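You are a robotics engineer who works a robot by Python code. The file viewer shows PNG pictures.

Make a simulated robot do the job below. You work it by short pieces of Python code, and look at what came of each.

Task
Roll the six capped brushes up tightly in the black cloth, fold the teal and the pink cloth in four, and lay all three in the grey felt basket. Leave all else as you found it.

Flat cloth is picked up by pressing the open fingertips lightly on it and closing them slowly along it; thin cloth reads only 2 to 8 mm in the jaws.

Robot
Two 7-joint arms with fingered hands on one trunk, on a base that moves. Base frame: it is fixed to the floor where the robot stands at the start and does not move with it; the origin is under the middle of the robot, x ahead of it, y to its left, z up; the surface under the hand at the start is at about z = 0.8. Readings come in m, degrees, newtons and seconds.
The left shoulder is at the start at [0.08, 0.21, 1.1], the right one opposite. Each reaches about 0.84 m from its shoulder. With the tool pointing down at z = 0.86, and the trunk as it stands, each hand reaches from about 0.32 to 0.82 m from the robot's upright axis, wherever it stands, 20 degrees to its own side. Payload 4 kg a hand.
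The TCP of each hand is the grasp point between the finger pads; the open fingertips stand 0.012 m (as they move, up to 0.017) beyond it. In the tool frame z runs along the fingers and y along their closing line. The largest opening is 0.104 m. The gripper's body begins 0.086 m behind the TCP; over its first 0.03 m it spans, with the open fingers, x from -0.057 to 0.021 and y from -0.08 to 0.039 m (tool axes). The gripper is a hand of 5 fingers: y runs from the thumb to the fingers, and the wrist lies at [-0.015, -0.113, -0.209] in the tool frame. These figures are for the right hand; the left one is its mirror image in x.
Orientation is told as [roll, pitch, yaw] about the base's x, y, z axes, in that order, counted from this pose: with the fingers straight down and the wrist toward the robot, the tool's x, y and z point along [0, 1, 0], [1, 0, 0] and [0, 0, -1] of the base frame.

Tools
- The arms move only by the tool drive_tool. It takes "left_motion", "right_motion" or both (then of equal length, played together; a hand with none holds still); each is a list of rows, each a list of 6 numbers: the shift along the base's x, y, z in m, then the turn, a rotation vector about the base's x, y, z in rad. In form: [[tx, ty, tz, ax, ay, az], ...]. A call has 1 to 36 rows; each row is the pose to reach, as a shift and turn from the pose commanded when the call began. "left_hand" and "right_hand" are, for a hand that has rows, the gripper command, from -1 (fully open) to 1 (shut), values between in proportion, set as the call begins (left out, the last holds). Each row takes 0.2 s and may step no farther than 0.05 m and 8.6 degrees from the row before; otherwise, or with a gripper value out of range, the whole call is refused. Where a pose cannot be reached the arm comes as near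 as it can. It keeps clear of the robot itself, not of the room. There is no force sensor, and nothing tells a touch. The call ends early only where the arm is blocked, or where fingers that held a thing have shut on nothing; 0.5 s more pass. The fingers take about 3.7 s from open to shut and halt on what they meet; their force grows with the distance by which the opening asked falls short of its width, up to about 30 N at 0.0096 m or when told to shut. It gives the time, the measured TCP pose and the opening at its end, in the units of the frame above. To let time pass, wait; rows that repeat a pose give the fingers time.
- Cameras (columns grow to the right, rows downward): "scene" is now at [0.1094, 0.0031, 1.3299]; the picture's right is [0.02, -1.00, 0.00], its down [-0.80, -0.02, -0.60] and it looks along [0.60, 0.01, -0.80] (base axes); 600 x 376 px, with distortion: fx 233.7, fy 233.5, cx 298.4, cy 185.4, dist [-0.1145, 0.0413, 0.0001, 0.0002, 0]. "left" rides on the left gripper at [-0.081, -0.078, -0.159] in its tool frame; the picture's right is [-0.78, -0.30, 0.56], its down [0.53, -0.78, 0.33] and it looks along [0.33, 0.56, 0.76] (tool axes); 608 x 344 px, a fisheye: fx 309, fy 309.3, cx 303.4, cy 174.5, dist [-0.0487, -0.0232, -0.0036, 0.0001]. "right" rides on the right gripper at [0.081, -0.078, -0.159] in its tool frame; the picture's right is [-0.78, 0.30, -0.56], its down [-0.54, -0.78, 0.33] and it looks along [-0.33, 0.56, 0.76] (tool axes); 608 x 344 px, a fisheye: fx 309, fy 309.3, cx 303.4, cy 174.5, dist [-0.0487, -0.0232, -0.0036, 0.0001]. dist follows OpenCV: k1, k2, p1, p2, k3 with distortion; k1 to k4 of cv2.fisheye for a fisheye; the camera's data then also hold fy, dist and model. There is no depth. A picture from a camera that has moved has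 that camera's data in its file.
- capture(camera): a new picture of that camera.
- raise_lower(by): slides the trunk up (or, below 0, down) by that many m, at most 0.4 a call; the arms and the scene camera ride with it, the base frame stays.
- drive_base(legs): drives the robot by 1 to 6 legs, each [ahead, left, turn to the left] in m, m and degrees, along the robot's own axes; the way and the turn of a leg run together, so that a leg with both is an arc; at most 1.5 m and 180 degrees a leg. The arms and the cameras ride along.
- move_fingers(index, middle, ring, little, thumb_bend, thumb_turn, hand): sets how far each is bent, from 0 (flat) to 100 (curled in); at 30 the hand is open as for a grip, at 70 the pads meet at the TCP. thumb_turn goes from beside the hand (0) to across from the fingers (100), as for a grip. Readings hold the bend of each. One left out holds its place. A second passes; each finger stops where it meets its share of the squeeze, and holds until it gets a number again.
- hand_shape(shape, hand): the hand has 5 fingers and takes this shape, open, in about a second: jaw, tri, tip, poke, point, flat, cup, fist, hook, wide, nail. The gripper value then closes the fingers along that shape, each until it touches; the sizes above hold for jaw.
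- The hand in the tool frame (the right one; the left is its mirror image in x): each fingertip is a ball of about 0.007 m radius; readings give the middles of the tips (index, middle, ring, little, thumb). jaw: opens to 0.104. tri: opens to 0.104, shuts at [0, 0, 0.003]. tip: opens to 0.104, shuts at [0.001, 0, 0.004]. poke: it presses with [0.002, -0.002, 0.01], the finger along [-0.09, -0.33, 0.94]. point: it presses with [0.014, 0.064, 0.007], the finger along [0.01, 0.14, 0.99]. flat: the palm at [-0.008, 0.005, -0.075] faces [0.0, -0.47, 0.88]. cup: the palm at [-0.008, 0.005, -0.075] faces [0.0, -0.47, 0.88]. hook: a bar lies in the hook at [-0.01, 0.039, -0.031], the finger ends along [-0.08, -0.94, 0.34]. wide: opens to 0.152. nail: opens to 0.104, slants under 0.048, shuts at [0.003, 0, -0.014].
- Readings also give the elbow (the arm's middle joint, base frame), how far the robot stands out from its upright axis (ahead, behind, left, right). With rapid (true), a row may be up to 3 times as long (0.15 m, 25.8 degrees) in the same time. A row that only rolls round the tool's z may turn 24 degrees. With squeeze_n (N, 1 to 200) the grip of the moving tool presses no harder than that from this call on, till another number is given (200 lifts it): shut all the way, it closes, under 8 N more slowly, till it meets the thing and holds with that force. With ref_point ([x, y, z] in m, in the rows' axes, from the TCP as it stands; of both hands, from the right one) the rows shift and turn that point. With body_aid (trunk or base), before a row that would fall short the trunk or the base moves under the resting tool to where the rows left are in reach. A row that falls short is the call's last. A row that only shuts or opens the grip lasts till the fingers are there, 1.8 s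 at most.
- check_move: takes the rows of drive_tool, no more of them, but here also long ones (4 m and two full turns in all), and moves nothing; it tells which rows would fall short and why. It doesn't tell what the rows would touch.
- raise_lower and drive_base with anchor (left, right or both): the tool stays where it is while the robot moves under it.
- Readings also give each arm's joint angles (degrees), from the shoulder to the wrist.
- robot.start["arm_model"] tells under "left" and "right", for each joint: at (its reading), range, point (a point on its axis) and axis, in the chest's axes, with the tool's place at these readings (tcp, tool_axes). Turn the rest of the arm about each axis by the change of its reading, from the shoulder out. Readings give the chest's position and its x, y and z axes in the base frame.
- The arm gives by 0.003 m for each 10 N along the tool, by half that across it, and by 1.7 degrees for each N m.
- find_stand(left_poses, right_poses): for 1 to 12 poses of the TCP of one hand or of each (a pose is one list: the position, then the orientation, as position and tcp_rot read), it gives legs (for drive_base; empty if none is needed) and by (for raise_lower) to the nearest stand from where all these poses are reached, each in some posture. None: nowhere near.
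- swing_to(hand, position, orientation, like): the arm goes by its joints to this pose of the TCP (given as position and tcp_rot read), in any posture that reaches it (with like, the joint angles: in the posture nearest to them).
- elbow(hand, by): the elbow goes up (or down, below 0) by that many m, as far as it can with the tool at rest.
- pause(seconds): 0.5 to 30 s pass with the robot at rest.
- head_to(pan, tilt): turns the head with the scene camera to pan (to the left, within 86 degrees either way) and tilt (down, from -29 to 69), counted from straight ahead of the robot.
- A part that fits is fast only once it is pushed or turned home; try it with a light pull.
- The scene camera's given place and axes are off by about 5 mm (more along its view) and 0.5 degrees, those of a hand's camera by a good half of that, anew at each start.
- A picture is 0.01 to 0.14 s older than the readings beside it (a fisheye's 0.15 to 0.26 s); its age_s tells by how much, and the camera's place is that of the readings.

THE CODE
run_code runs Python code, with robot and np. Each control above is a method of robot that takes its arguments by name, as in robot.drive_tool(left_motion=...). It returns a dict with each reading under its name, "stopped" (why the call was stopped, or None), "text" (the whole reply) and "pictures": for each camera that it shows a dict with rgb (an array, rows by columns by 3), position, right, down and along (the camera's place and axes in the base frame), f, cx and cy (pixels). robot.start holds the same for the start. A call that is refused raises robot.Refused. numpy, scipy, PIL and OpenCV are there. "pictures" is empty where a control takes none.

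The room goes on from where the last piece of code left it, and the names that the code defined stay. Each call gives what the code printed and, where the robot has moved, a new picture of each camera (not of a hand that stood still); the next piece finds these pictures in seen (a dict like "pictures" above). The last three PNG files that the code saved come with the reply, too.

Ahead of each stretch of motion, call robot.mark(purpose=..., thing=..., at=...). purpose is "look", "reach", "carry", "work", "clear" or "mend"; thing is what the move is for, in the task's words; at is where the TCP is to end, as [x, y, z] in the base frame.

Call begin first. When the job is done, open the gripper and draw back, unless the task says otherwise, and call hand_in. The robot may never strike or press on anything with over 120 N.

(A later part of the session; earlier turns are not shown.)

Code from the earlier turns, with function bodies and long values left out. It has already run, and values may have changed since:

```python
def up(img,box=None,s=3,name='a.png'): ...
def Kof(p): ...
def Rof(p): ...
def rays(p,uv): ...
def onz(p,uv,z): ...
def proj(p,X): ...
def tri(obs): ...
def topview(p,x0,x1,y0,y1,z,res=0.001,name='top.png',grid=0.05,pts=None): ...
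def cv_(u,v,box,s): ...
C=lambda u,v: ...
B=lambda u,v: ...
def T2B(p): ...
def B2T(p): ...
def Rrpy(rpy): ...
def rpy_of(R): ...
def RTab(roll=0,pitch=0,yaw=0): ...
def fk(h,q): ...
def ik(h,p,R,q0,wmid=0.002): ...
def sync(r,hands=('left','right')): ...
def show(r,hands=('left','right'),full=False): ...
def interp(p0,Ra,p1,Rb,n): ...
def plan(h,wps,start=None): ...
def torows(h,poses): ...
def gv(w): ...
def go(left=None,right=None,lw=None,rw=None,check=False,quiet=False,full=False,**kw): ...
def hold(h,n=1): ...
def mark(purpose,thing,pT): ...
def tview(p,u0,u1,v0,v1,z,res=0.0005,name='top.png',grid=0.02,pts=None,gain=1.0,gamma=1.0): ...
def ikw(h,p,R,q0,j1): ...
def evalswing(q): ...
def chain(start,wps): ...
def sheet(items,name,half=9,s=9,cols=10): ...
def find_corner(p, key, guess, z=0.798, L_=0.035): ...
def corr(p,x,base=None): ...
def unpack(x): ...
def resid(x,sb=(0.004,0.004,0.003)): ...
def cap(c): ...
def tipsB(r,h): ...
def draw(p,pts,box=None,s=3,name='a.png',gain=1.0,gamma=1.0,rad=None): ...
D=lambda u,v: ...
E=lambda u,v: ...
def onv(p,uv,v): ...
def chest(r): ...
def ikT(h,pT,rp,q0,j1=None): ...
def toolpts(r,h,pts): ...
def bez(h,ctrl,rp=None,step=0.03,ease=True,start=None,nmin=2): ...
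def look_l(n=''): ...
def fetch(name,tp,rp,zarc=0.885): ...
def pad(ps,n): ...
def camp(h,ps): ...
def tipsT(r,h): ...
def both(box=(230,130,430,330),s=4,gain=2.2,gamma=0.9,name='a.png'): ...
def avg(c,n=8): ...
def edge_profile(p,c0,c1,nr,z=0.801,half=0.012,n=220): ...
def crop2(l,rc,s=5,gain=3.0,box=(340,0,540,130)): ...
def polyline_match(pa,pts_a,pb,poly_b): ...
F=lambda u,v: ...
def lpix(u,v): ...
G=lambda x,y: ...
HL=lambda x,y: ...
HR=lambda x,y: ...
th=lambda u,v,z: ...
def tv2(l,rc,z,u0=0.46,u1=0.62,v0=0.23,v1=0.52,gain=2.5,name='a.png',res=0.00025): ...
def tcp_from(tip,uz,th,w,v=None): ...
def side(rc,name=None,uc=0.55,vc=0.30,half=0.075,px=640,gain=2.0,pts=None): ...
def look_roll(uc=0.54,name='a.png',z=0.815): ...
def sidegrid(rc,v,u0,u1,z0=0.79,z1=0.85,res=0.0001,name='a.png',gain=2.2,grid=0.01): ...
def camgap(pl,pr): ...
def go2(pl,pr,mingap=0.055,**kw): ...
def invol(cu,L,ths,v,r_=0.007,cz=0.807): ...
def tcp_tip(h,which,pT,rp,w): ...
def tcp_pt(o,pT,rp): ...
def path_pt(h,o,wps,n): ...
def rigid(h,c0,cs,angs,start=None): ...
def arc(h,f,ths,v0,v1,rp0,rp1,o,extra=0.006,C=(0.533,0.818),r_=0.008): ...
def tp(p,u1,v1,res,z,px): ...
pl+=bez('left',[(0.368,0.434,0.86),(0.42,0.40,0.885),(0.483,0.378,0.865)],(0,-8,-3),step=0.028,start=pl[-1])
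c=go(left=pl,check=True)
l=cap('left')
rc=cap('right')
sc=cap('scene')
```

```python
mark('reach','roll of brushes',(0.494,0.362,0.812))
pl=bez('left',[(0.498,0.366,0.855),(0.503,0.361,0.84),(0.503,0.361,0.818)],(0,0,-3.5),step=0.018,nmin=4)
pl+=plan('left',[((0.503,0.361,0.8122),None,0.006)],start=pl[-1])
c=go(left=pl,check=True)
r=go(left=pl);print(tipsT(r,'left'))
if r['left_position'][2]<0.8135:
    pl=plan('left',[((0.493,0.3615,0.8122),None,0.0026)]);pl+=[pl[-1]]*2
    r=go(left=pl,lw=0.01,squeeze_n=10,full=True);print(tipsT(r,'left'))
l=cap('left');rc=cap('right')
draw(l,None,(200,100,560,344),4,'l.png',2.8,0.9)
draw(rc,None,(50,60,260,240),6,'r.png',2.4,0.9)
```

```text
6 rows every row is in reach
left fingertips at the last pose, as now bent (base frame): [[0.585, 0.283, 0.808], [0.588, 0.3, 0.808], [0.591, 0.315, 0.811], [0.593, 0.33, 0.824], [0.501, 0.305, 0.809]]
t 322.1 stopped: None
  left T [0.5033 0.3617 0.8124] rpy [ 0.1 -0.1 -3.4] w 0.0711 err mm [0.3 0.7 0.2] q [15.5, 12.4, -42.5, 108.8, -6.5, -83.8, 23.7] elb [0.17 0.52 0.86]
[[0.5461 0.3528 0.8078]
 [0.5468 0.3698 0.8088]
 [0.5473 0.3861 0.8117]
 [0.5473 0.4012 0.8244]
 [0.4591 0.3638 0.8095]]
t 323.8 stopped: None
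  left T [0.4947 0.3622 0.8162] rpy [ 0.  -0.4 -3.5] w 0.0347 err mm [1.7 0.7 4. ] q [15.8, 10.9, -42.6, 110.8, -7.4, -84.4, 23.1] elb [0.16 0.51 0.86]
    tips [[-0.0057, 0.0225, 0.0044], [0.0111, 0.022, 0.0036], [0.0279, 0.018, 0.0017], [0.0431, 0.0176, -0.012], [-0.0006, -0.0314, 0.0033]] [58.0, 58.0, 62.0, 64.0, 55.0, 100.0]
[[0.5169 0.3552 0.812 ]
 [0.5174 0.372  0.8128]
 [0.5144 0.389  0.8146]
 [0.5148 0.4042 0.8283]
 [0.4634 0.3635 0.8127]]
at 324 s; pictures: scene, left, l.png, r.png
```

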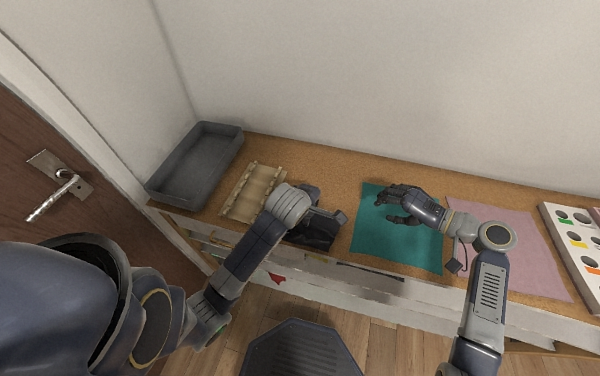

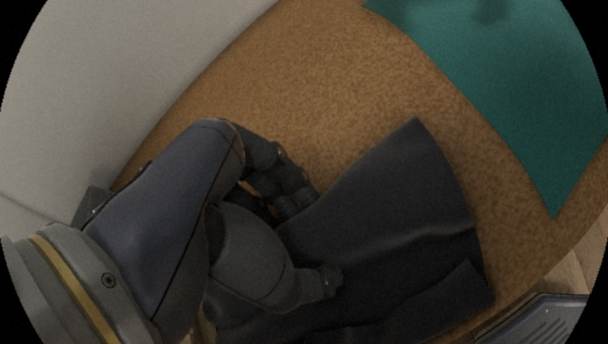

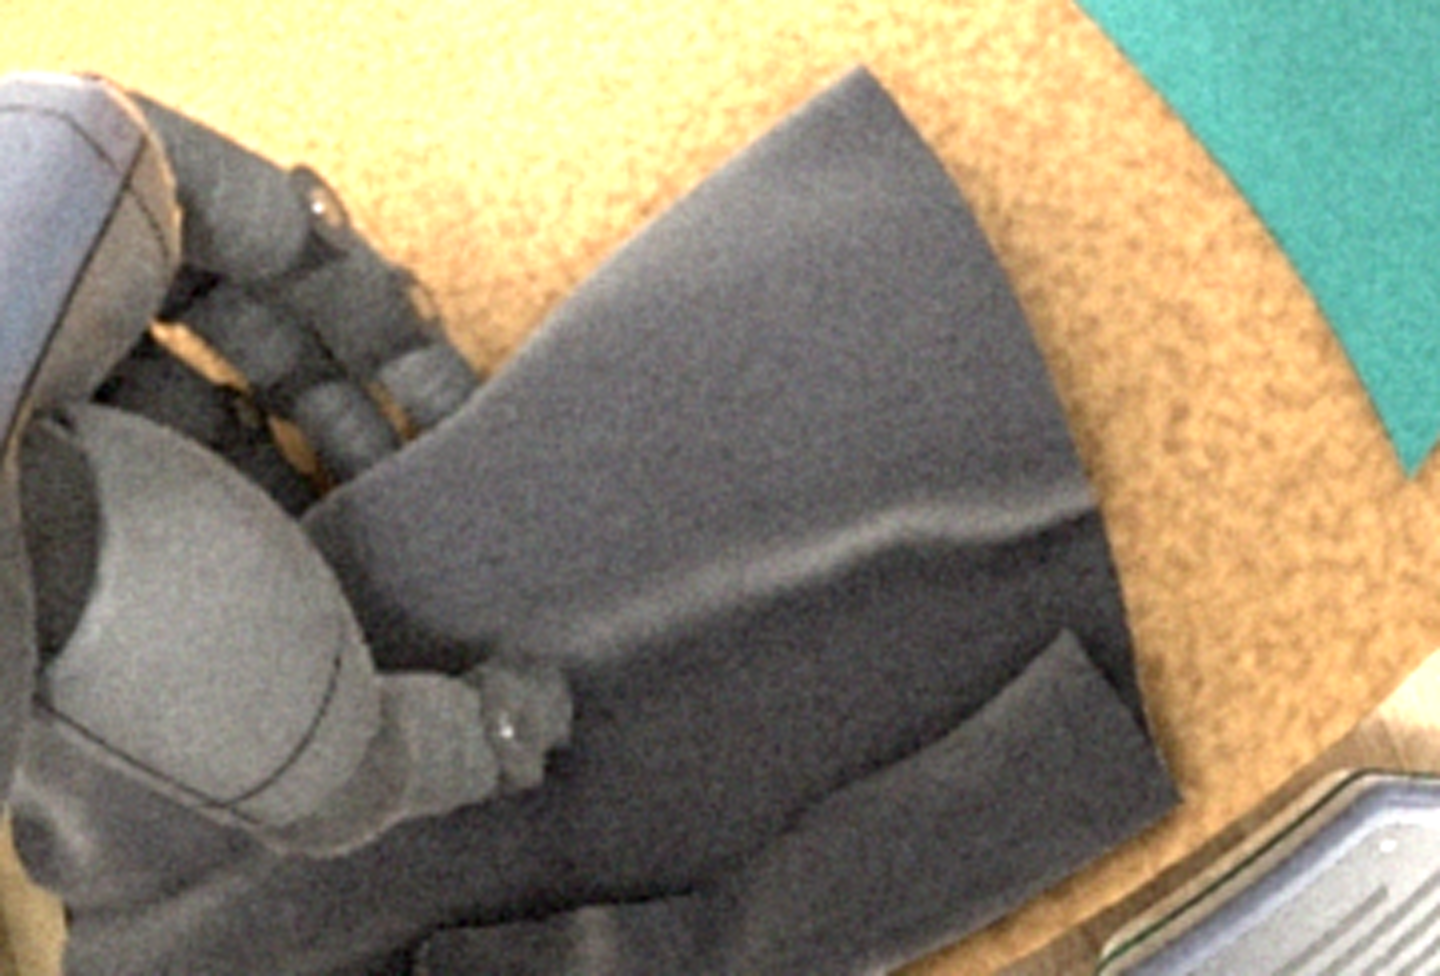

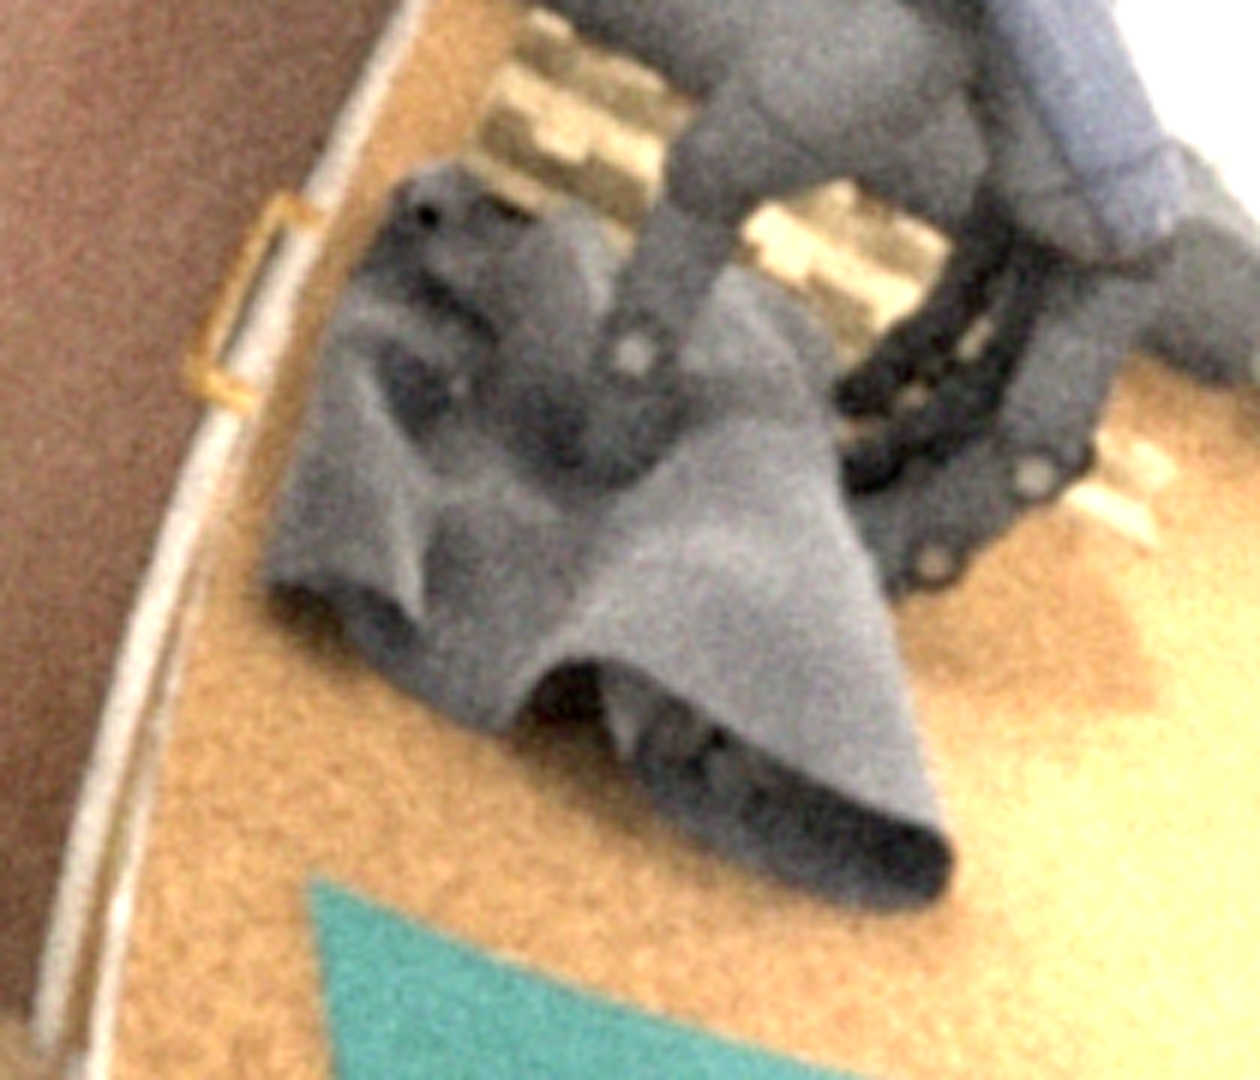

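```python
mark('carry','roll of brushes',(0.50,0.3615,0.836))
pl=plan('left',[((0.4945,0.3615,0.820),None,0.004),((0.499,0.3615,0.836),None,0.005)])
r=go(left=pl,full=True);print(tipsT(r,'left'))
l=cap('left');rc=cap('right')
draw(l,None,(200,100,560,344),4,'l.png',2.8,0.9)
draw(rc,None,(50,50,260,240),6,'r.png',2.4,0.9)
```

```text
t 325.9 stopped: None
  left T [0.4998 0.3621 0.8357] rpy [-0.1  0.  -3.4] w 0.0151 err mm [ 0.8  0.6 -0.3] q [14.3, 15.3, -41.8, 111.6, -5.0, -89.1, 24.2] elb [0.18 0.52 0.87]
    tips [[-0.006, 0.0073, 0.0013], [0.0111, 0.0112, 0.0031], [0.0276, 0.0094, 0.001], [0.0418, 0.0112, -0.0119], [-0.001, -0.0079, 0.0004]] [71.0, 68.0, 69.0, 69.0, 64.0, 100.0]
[[0.5067 0.3557 0.8344]
 [0.5116 0.3726 0.8326]
 [0.5108 0.3891 0.8347]
 [0.5134 0.4032 0.8475]
 [0.4918 0.3616 0.8353]]
at 326 s; pictures: scene, left, l.png, r.png
```

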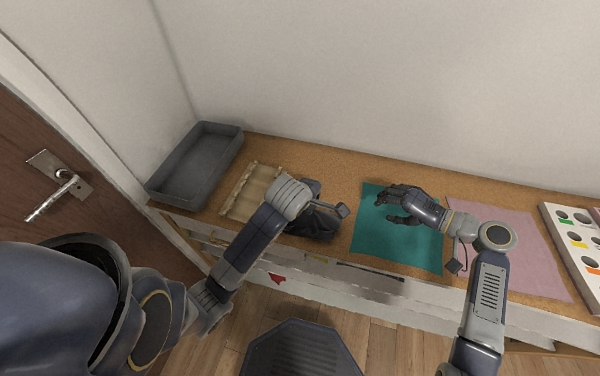

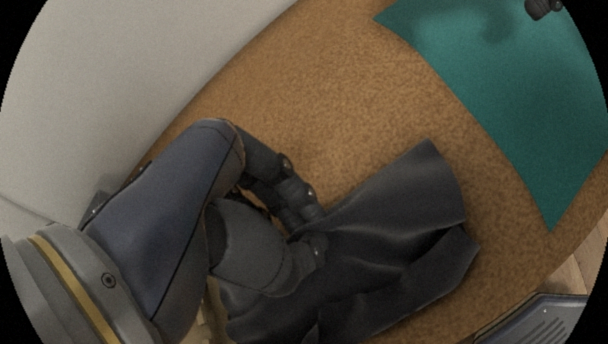

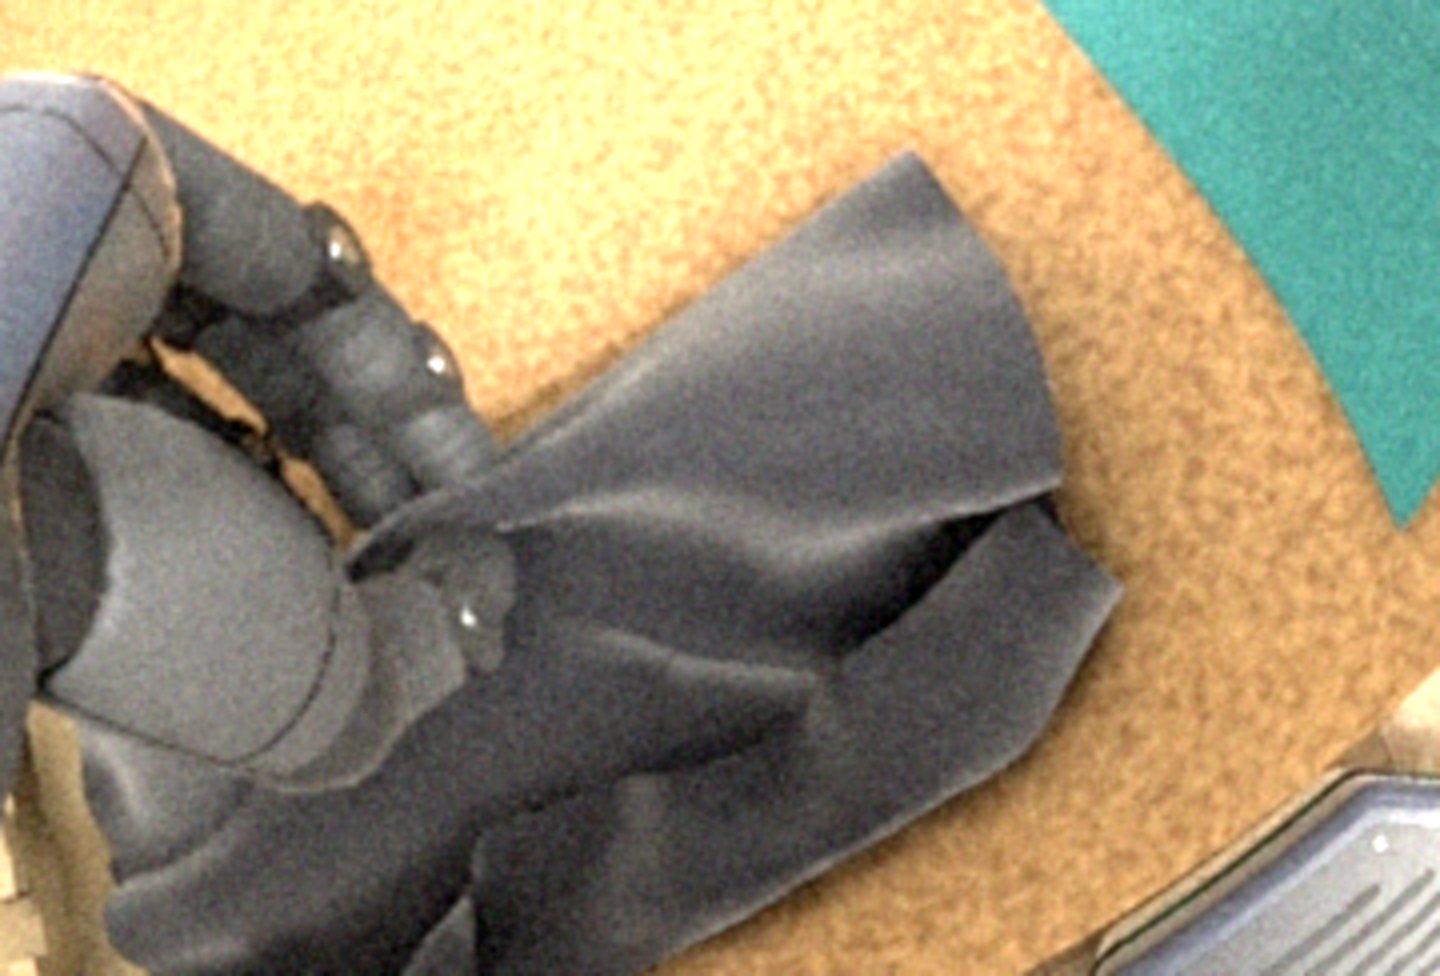

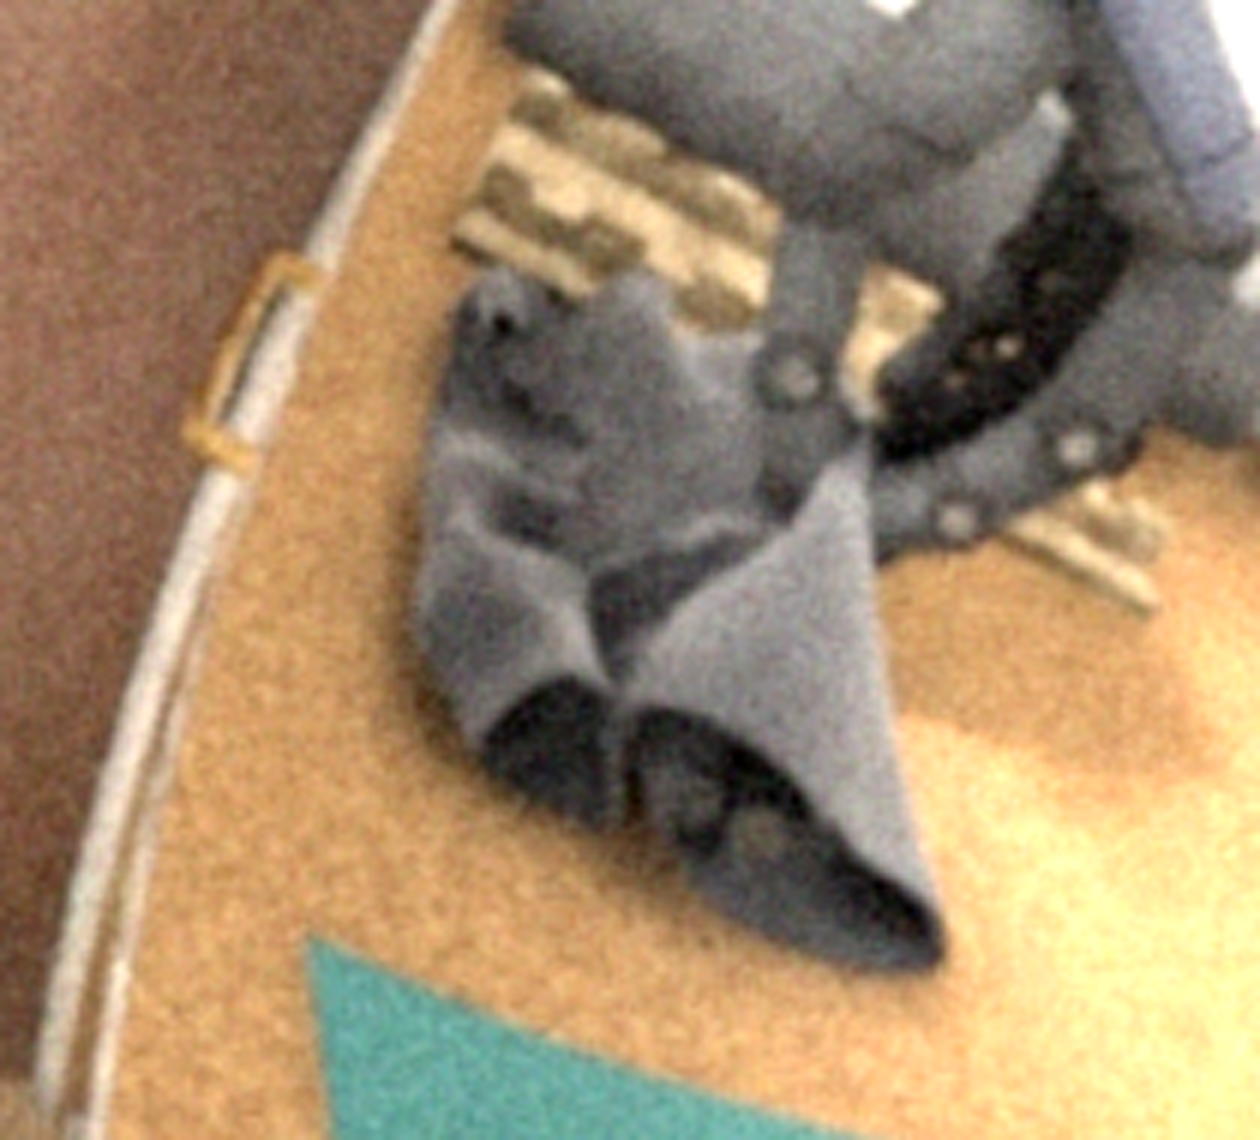

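```python
ims=[cap('right') for _ in range(6)]
rc=dict(ims[0]);rc['rgb']=np.mean([i['rgb'].astype(float) for i in ims],0)
sidegrid(rc,0.28,0.42,0.54,0.785,0.85,0.0001,'b.png',3.6)
tview(l,0.39,0.56,0.24,0.50,0.81,0.00025,'a.png',0.02,gain=2.8)
sc=cap('scene');draw(sc,None,(260,170,370,260),10,'c.png',2.0,0.9)
```

```text
at 327 s; pictures: b.png, a.png, c.png
```

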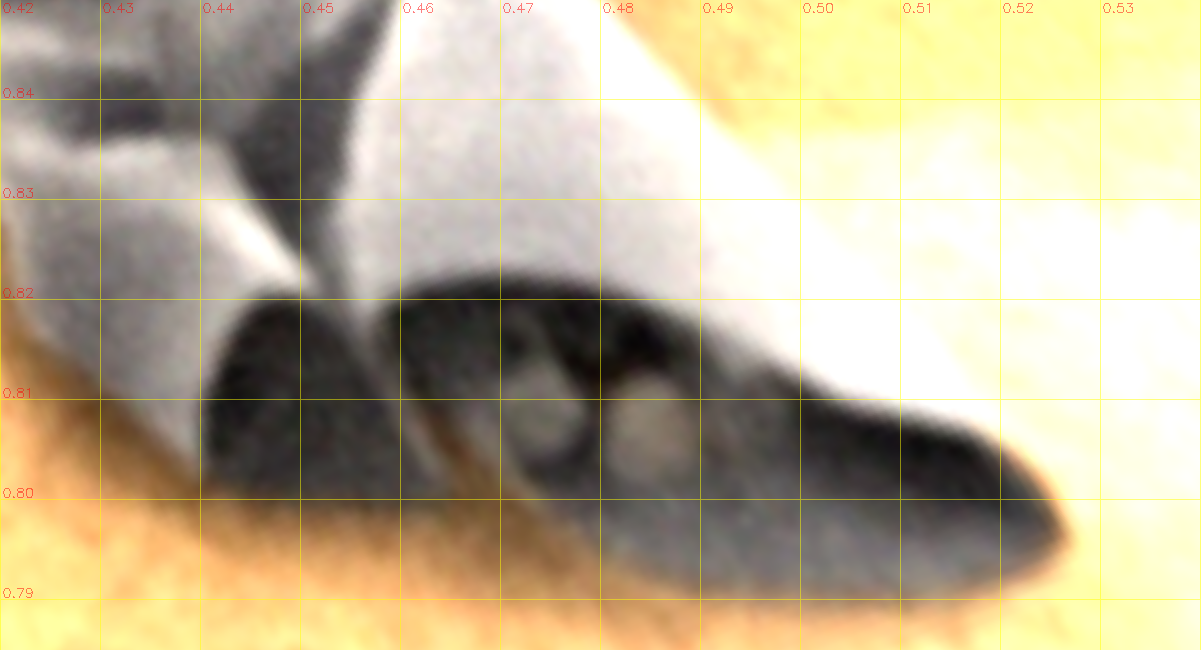

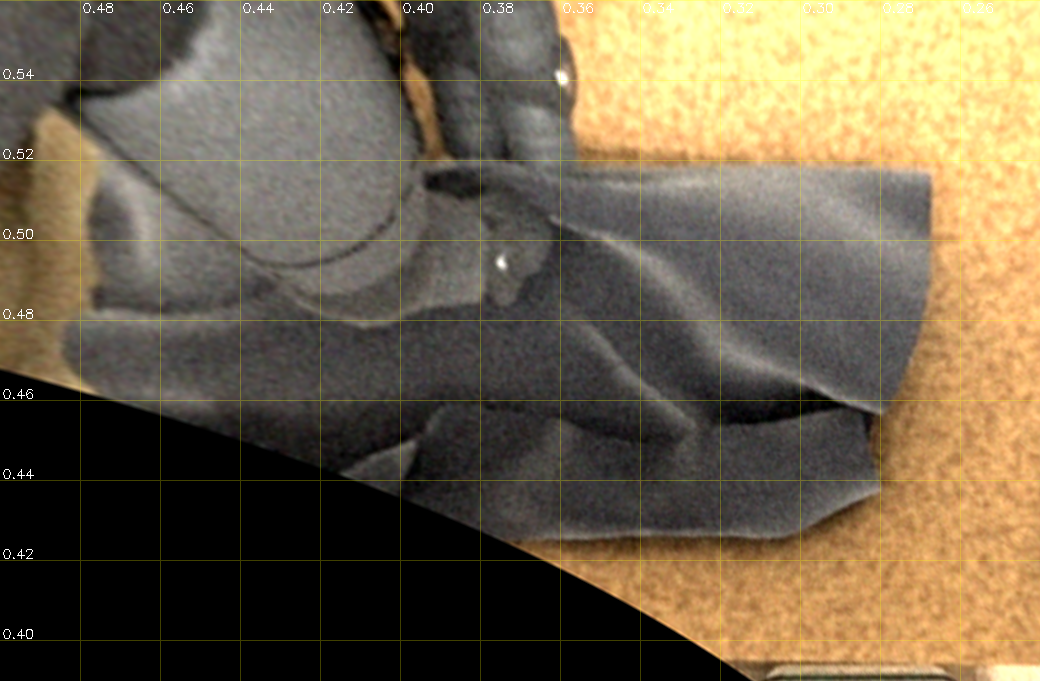

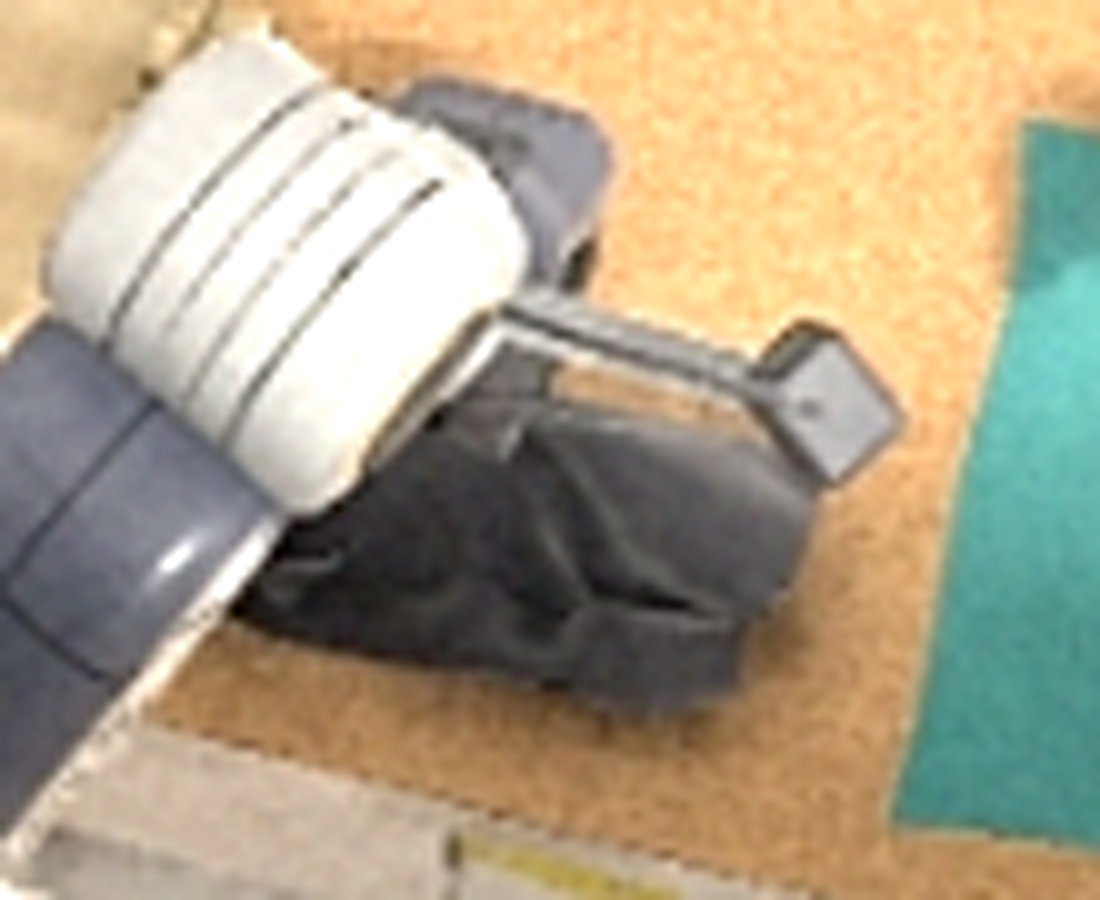

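```python
mark('mend','black cloth',(0.484,0.3615,0.81))
pl=plan('left',[((0.498,0.3615,0.8335),None,0.001)])+plan('left',[((0.498,0.3615,0.8335),None,0.01)])*4
pl+=plan('left',[((0.499,0.3615,0.816),None,0.005),((0.499,0.3615,0.8100),(0,-0.5,-3.5),0.004)],start=pl[-1])
r=go(left=pl,lw=0.07,squeeze_n=20);print(tipsT(r,'left'))
def avg(c,n=4):
    ims=[cap(c) for _ in range(n)];o=dict(ims[0]);o['rgb']=np.mean([i['rgb'].astype(float) for i in ims],0);return o
l=avg('left',2);rc=avg('right',4)
draw(l,None,(200,100,560,344),4,'l.png',2.8,0.9)
sidegrid(rc,0.28,0.40,0.54,0.785,0.86,0.0001,'b.png',3.2)
```

```text
t 330.7 stopped: None
  left T [0.4999 0.3625 0.8109] rpy [ 0.1 -0.4 -3.5] w 0.0688 err mm [0.9 1.  0.9] q [15.4, 11.1, -42.0, 109.4, -7.3, -83.2, 23.1] elb [0.16 0.51 0.86]
[[0.541  0.3544 0.807 ]
 [0.5419 0.3712 0.8067]
 [0.5434 0.3864 0.8101]
 [0.5415 0.4021 0.8237]
 [0.4571 0.365  0.8074]]
at 331 s; pictures: scene, left, l.png, b.png
```

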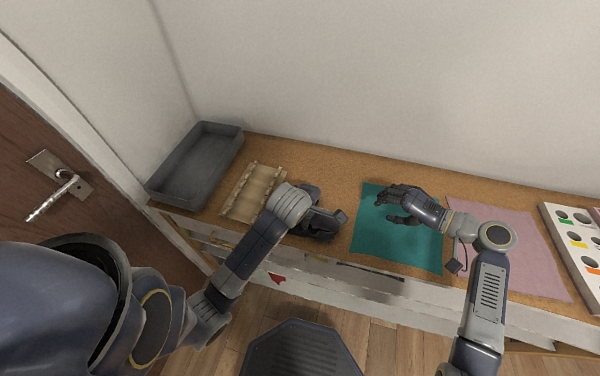

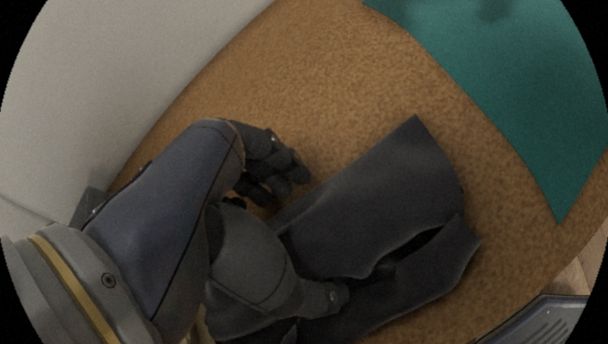

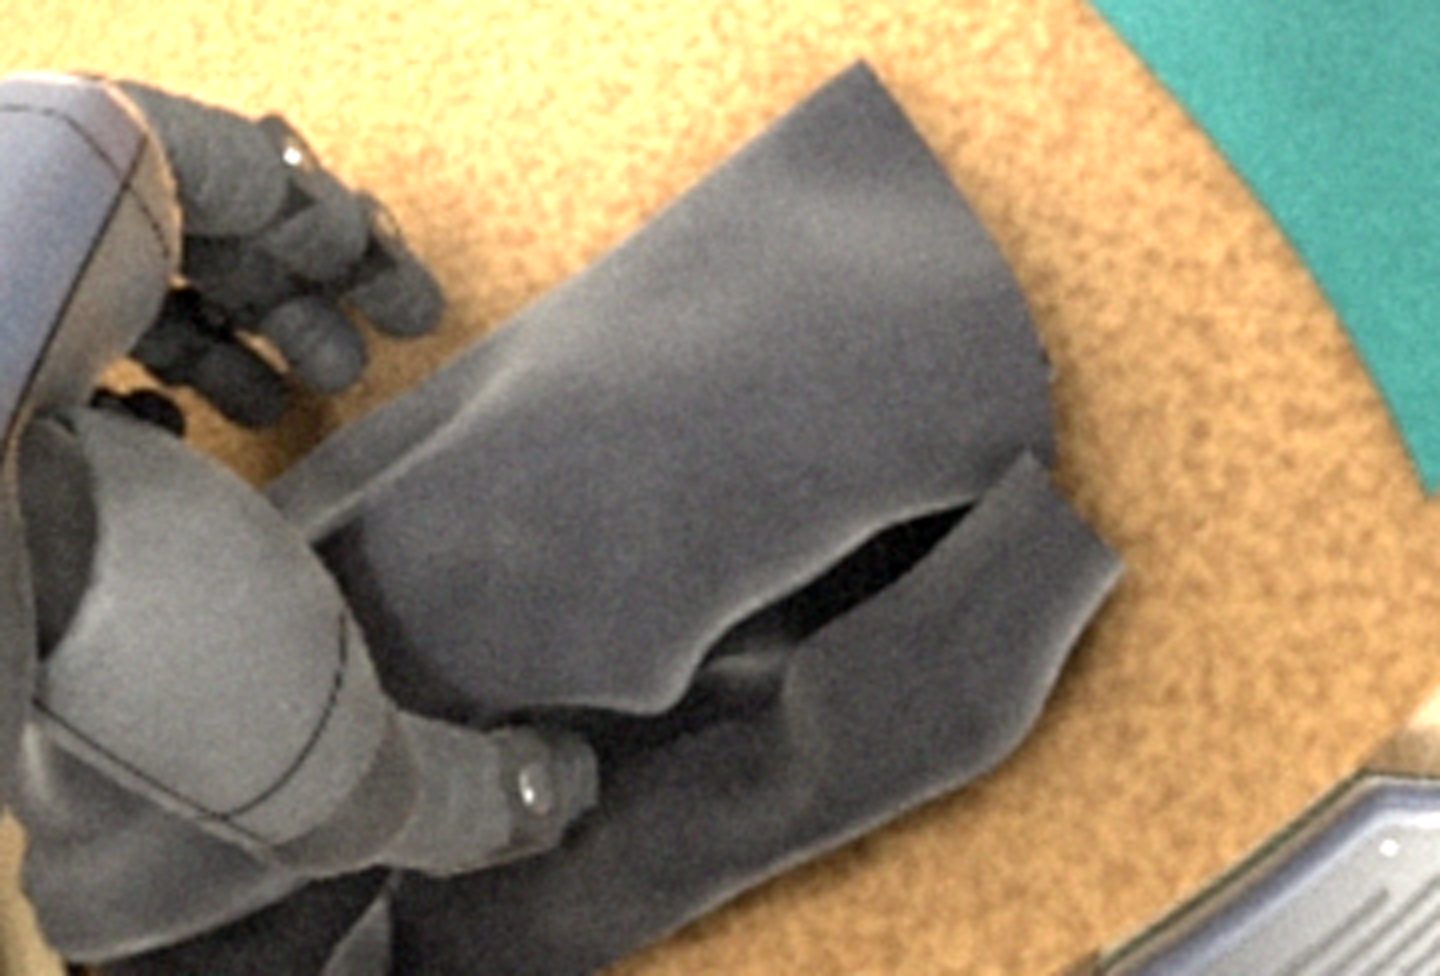

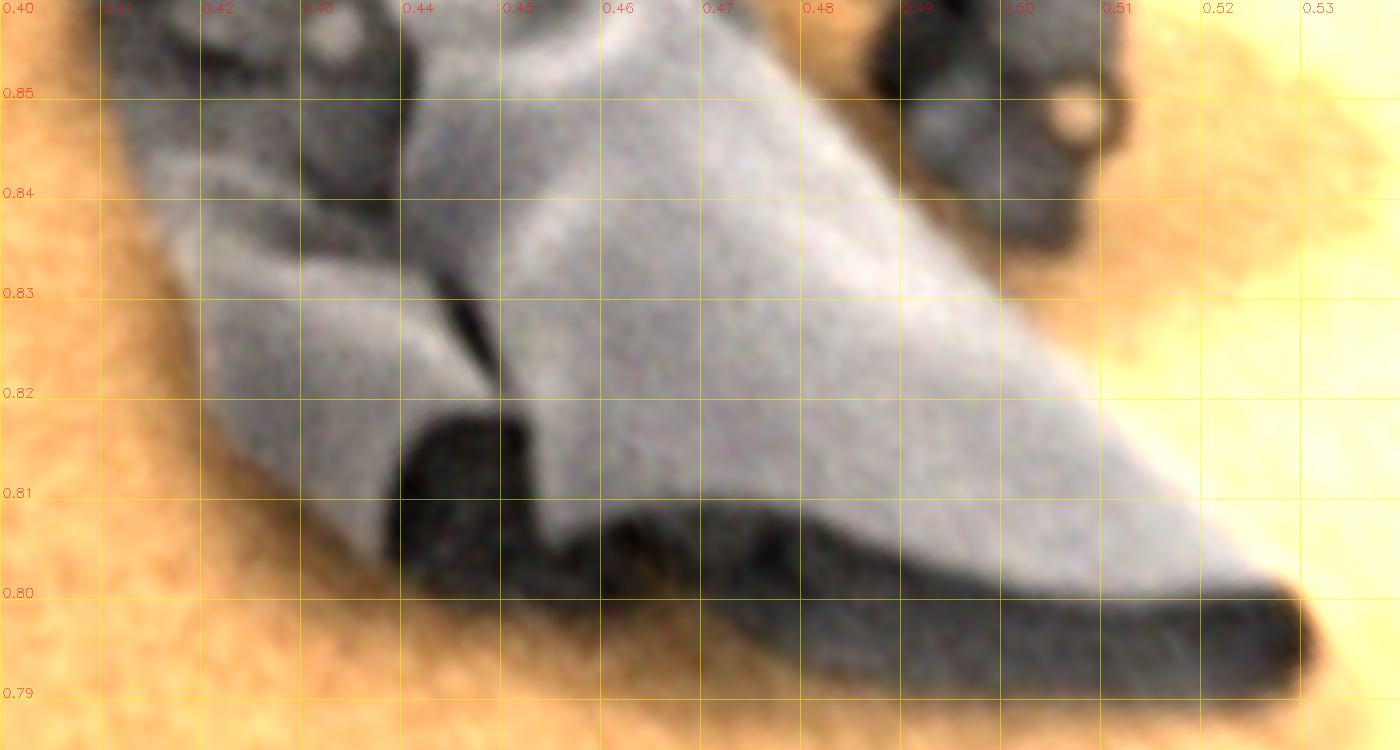

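```python
pl=plan('left',[((0.485,0.3623,0.8100),(0,-1,-3.5),0.0028)])
r=go(left=pl,lw=0.097);print(tipsT(r,'left'))
l=avg('left',2);rc=avg('right',3)
draw(l,None,(200,100,560,344),4,'l.png',2.8,0.9)
sidegrid(rc,0.28,0.40,0.54,0.785,0.86,0.0001,'b.png',3.2)
```

```text
t 332.3 stopped: None
  left T [0.4862 0.3628 0.8108] rpy [-0.1 -0.6 -3.4] w 0.0956 err mm [1.2 0.5 0.8] q [15.9, 7.8, -42.2, 112.1, -9.1, -82.9, 22.1] elb [0.15 0.51 0.86]
[[0.5411 0.3539 0.8074]
 [0.5425 0.3702 0.8072]
 [0.5441 0.3876 0.812 ]
 [0.542  0.4011 0.8283]
 [0.4311 0.3663 0.807 ]]
at 332 s; pictures: scene, left, l.png, b.png
```

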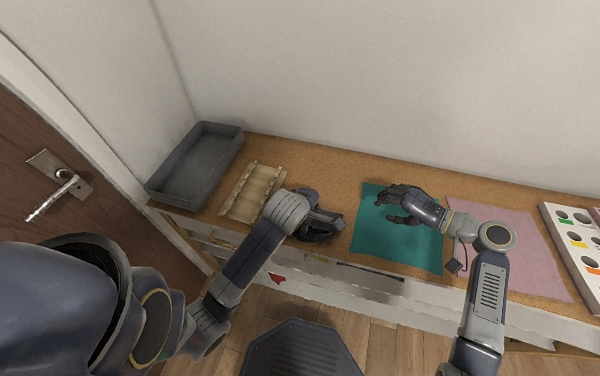

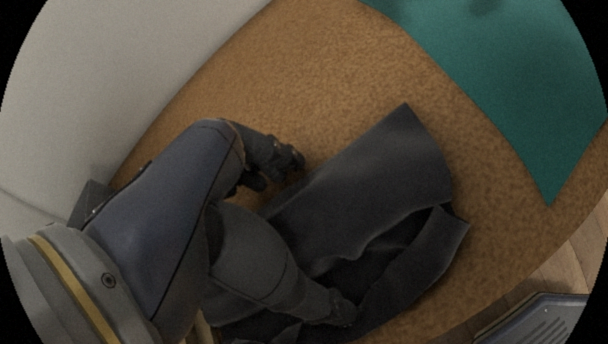

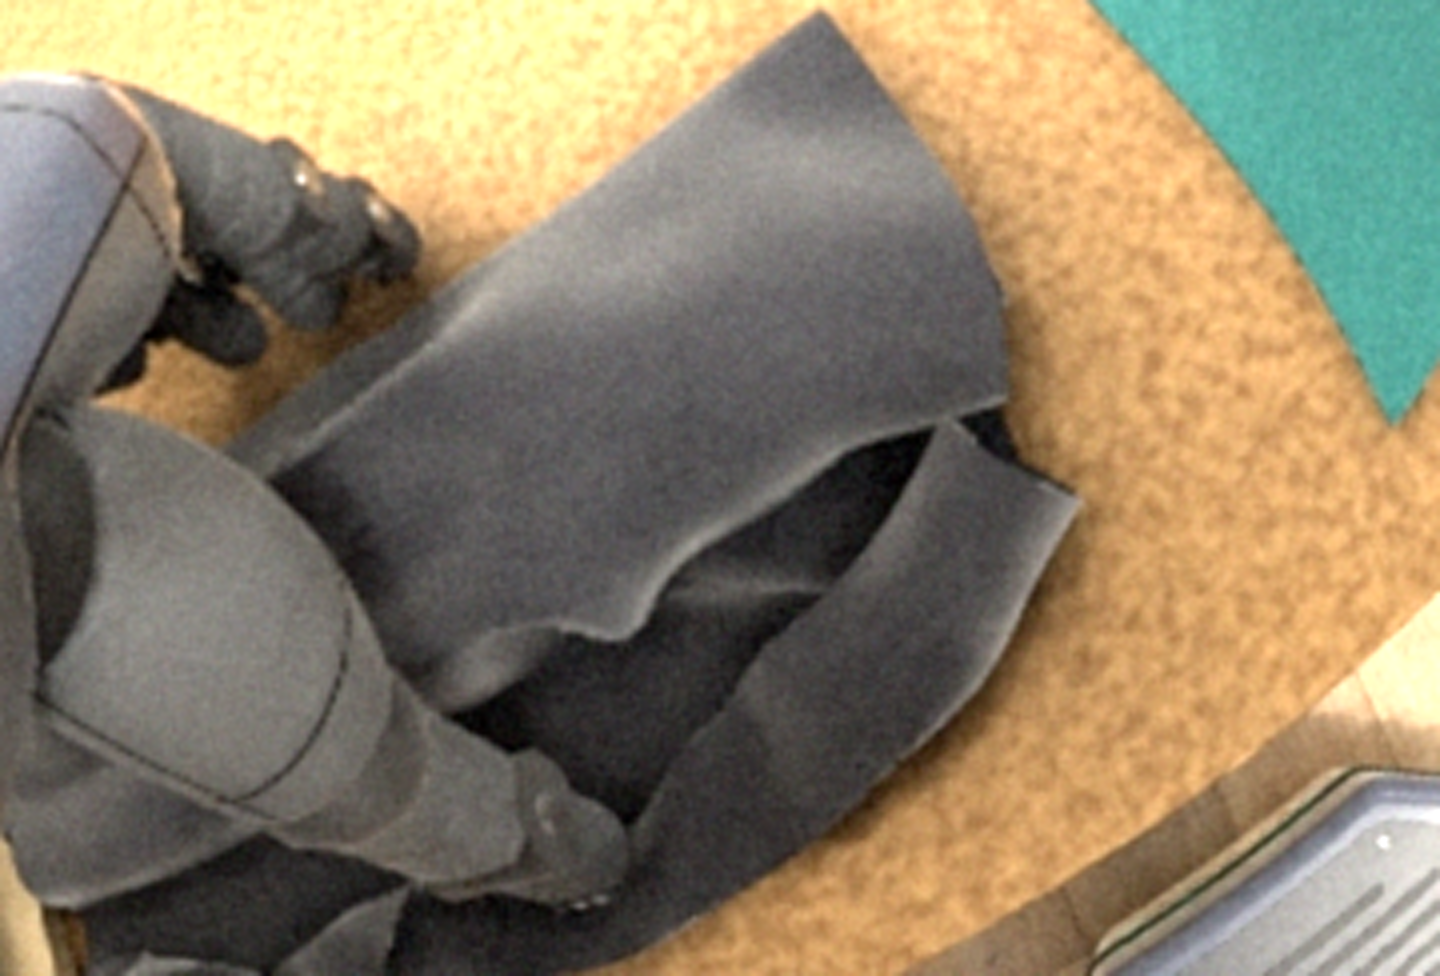

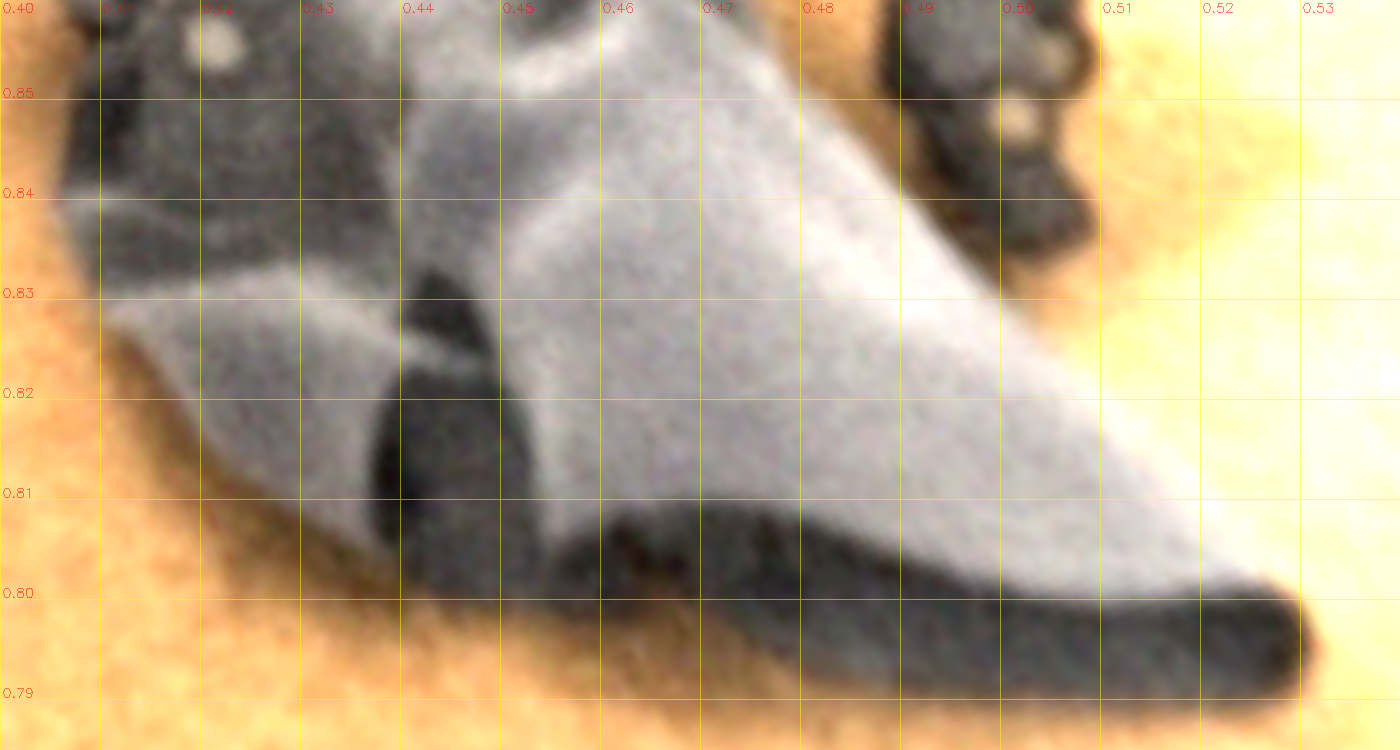

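```python
pl=plan('left',[((0.489,0.362,0.817),None,0.01),((0.499,0.3615,0.816),None,0.01),((0.500,0.3615,0.8098),(0,-1.5,-3.5),0.007)])
r=go(left=pl,quiet=True)
pl=plan('left',[((0.477,0.363,0.8102),(0,-2,-3.5),0.006)])
r=go(left=pl,lw=0.104);print(tipsT(r,'left'))
l=avg('left',2);rc=avg('right',3)
draw(l,None,(200,80,560,344),4,'l.png',2.8,0.9)
sidegrid(rc,0.28,0.40,0.54,0.785,0.86,0.0001,'b.png',3.2)
```

```text
t 334.8 stopped: None
  left T [0.4776 0.3635 0.8099] rpy [-0.1 -1.6 -3.4] w 0.1009 err mm [ 0.6  0.5 -0.3] q [16.0, 4.5, -42.0, 114.0, -11.2, -81.3, 21.2] elb [0.13 0.5  0.86]
[[0.535  0.3545 0.8078]
 [0.5366 0.3709 0.8073]
 [0.5393 0.3877 0.811 ]
 [0.5334 0.4035 0.8282]
 [0.4175 0.3658 0.8073]]
at 335 s; pictures: scene, left, l.png, b.png
```

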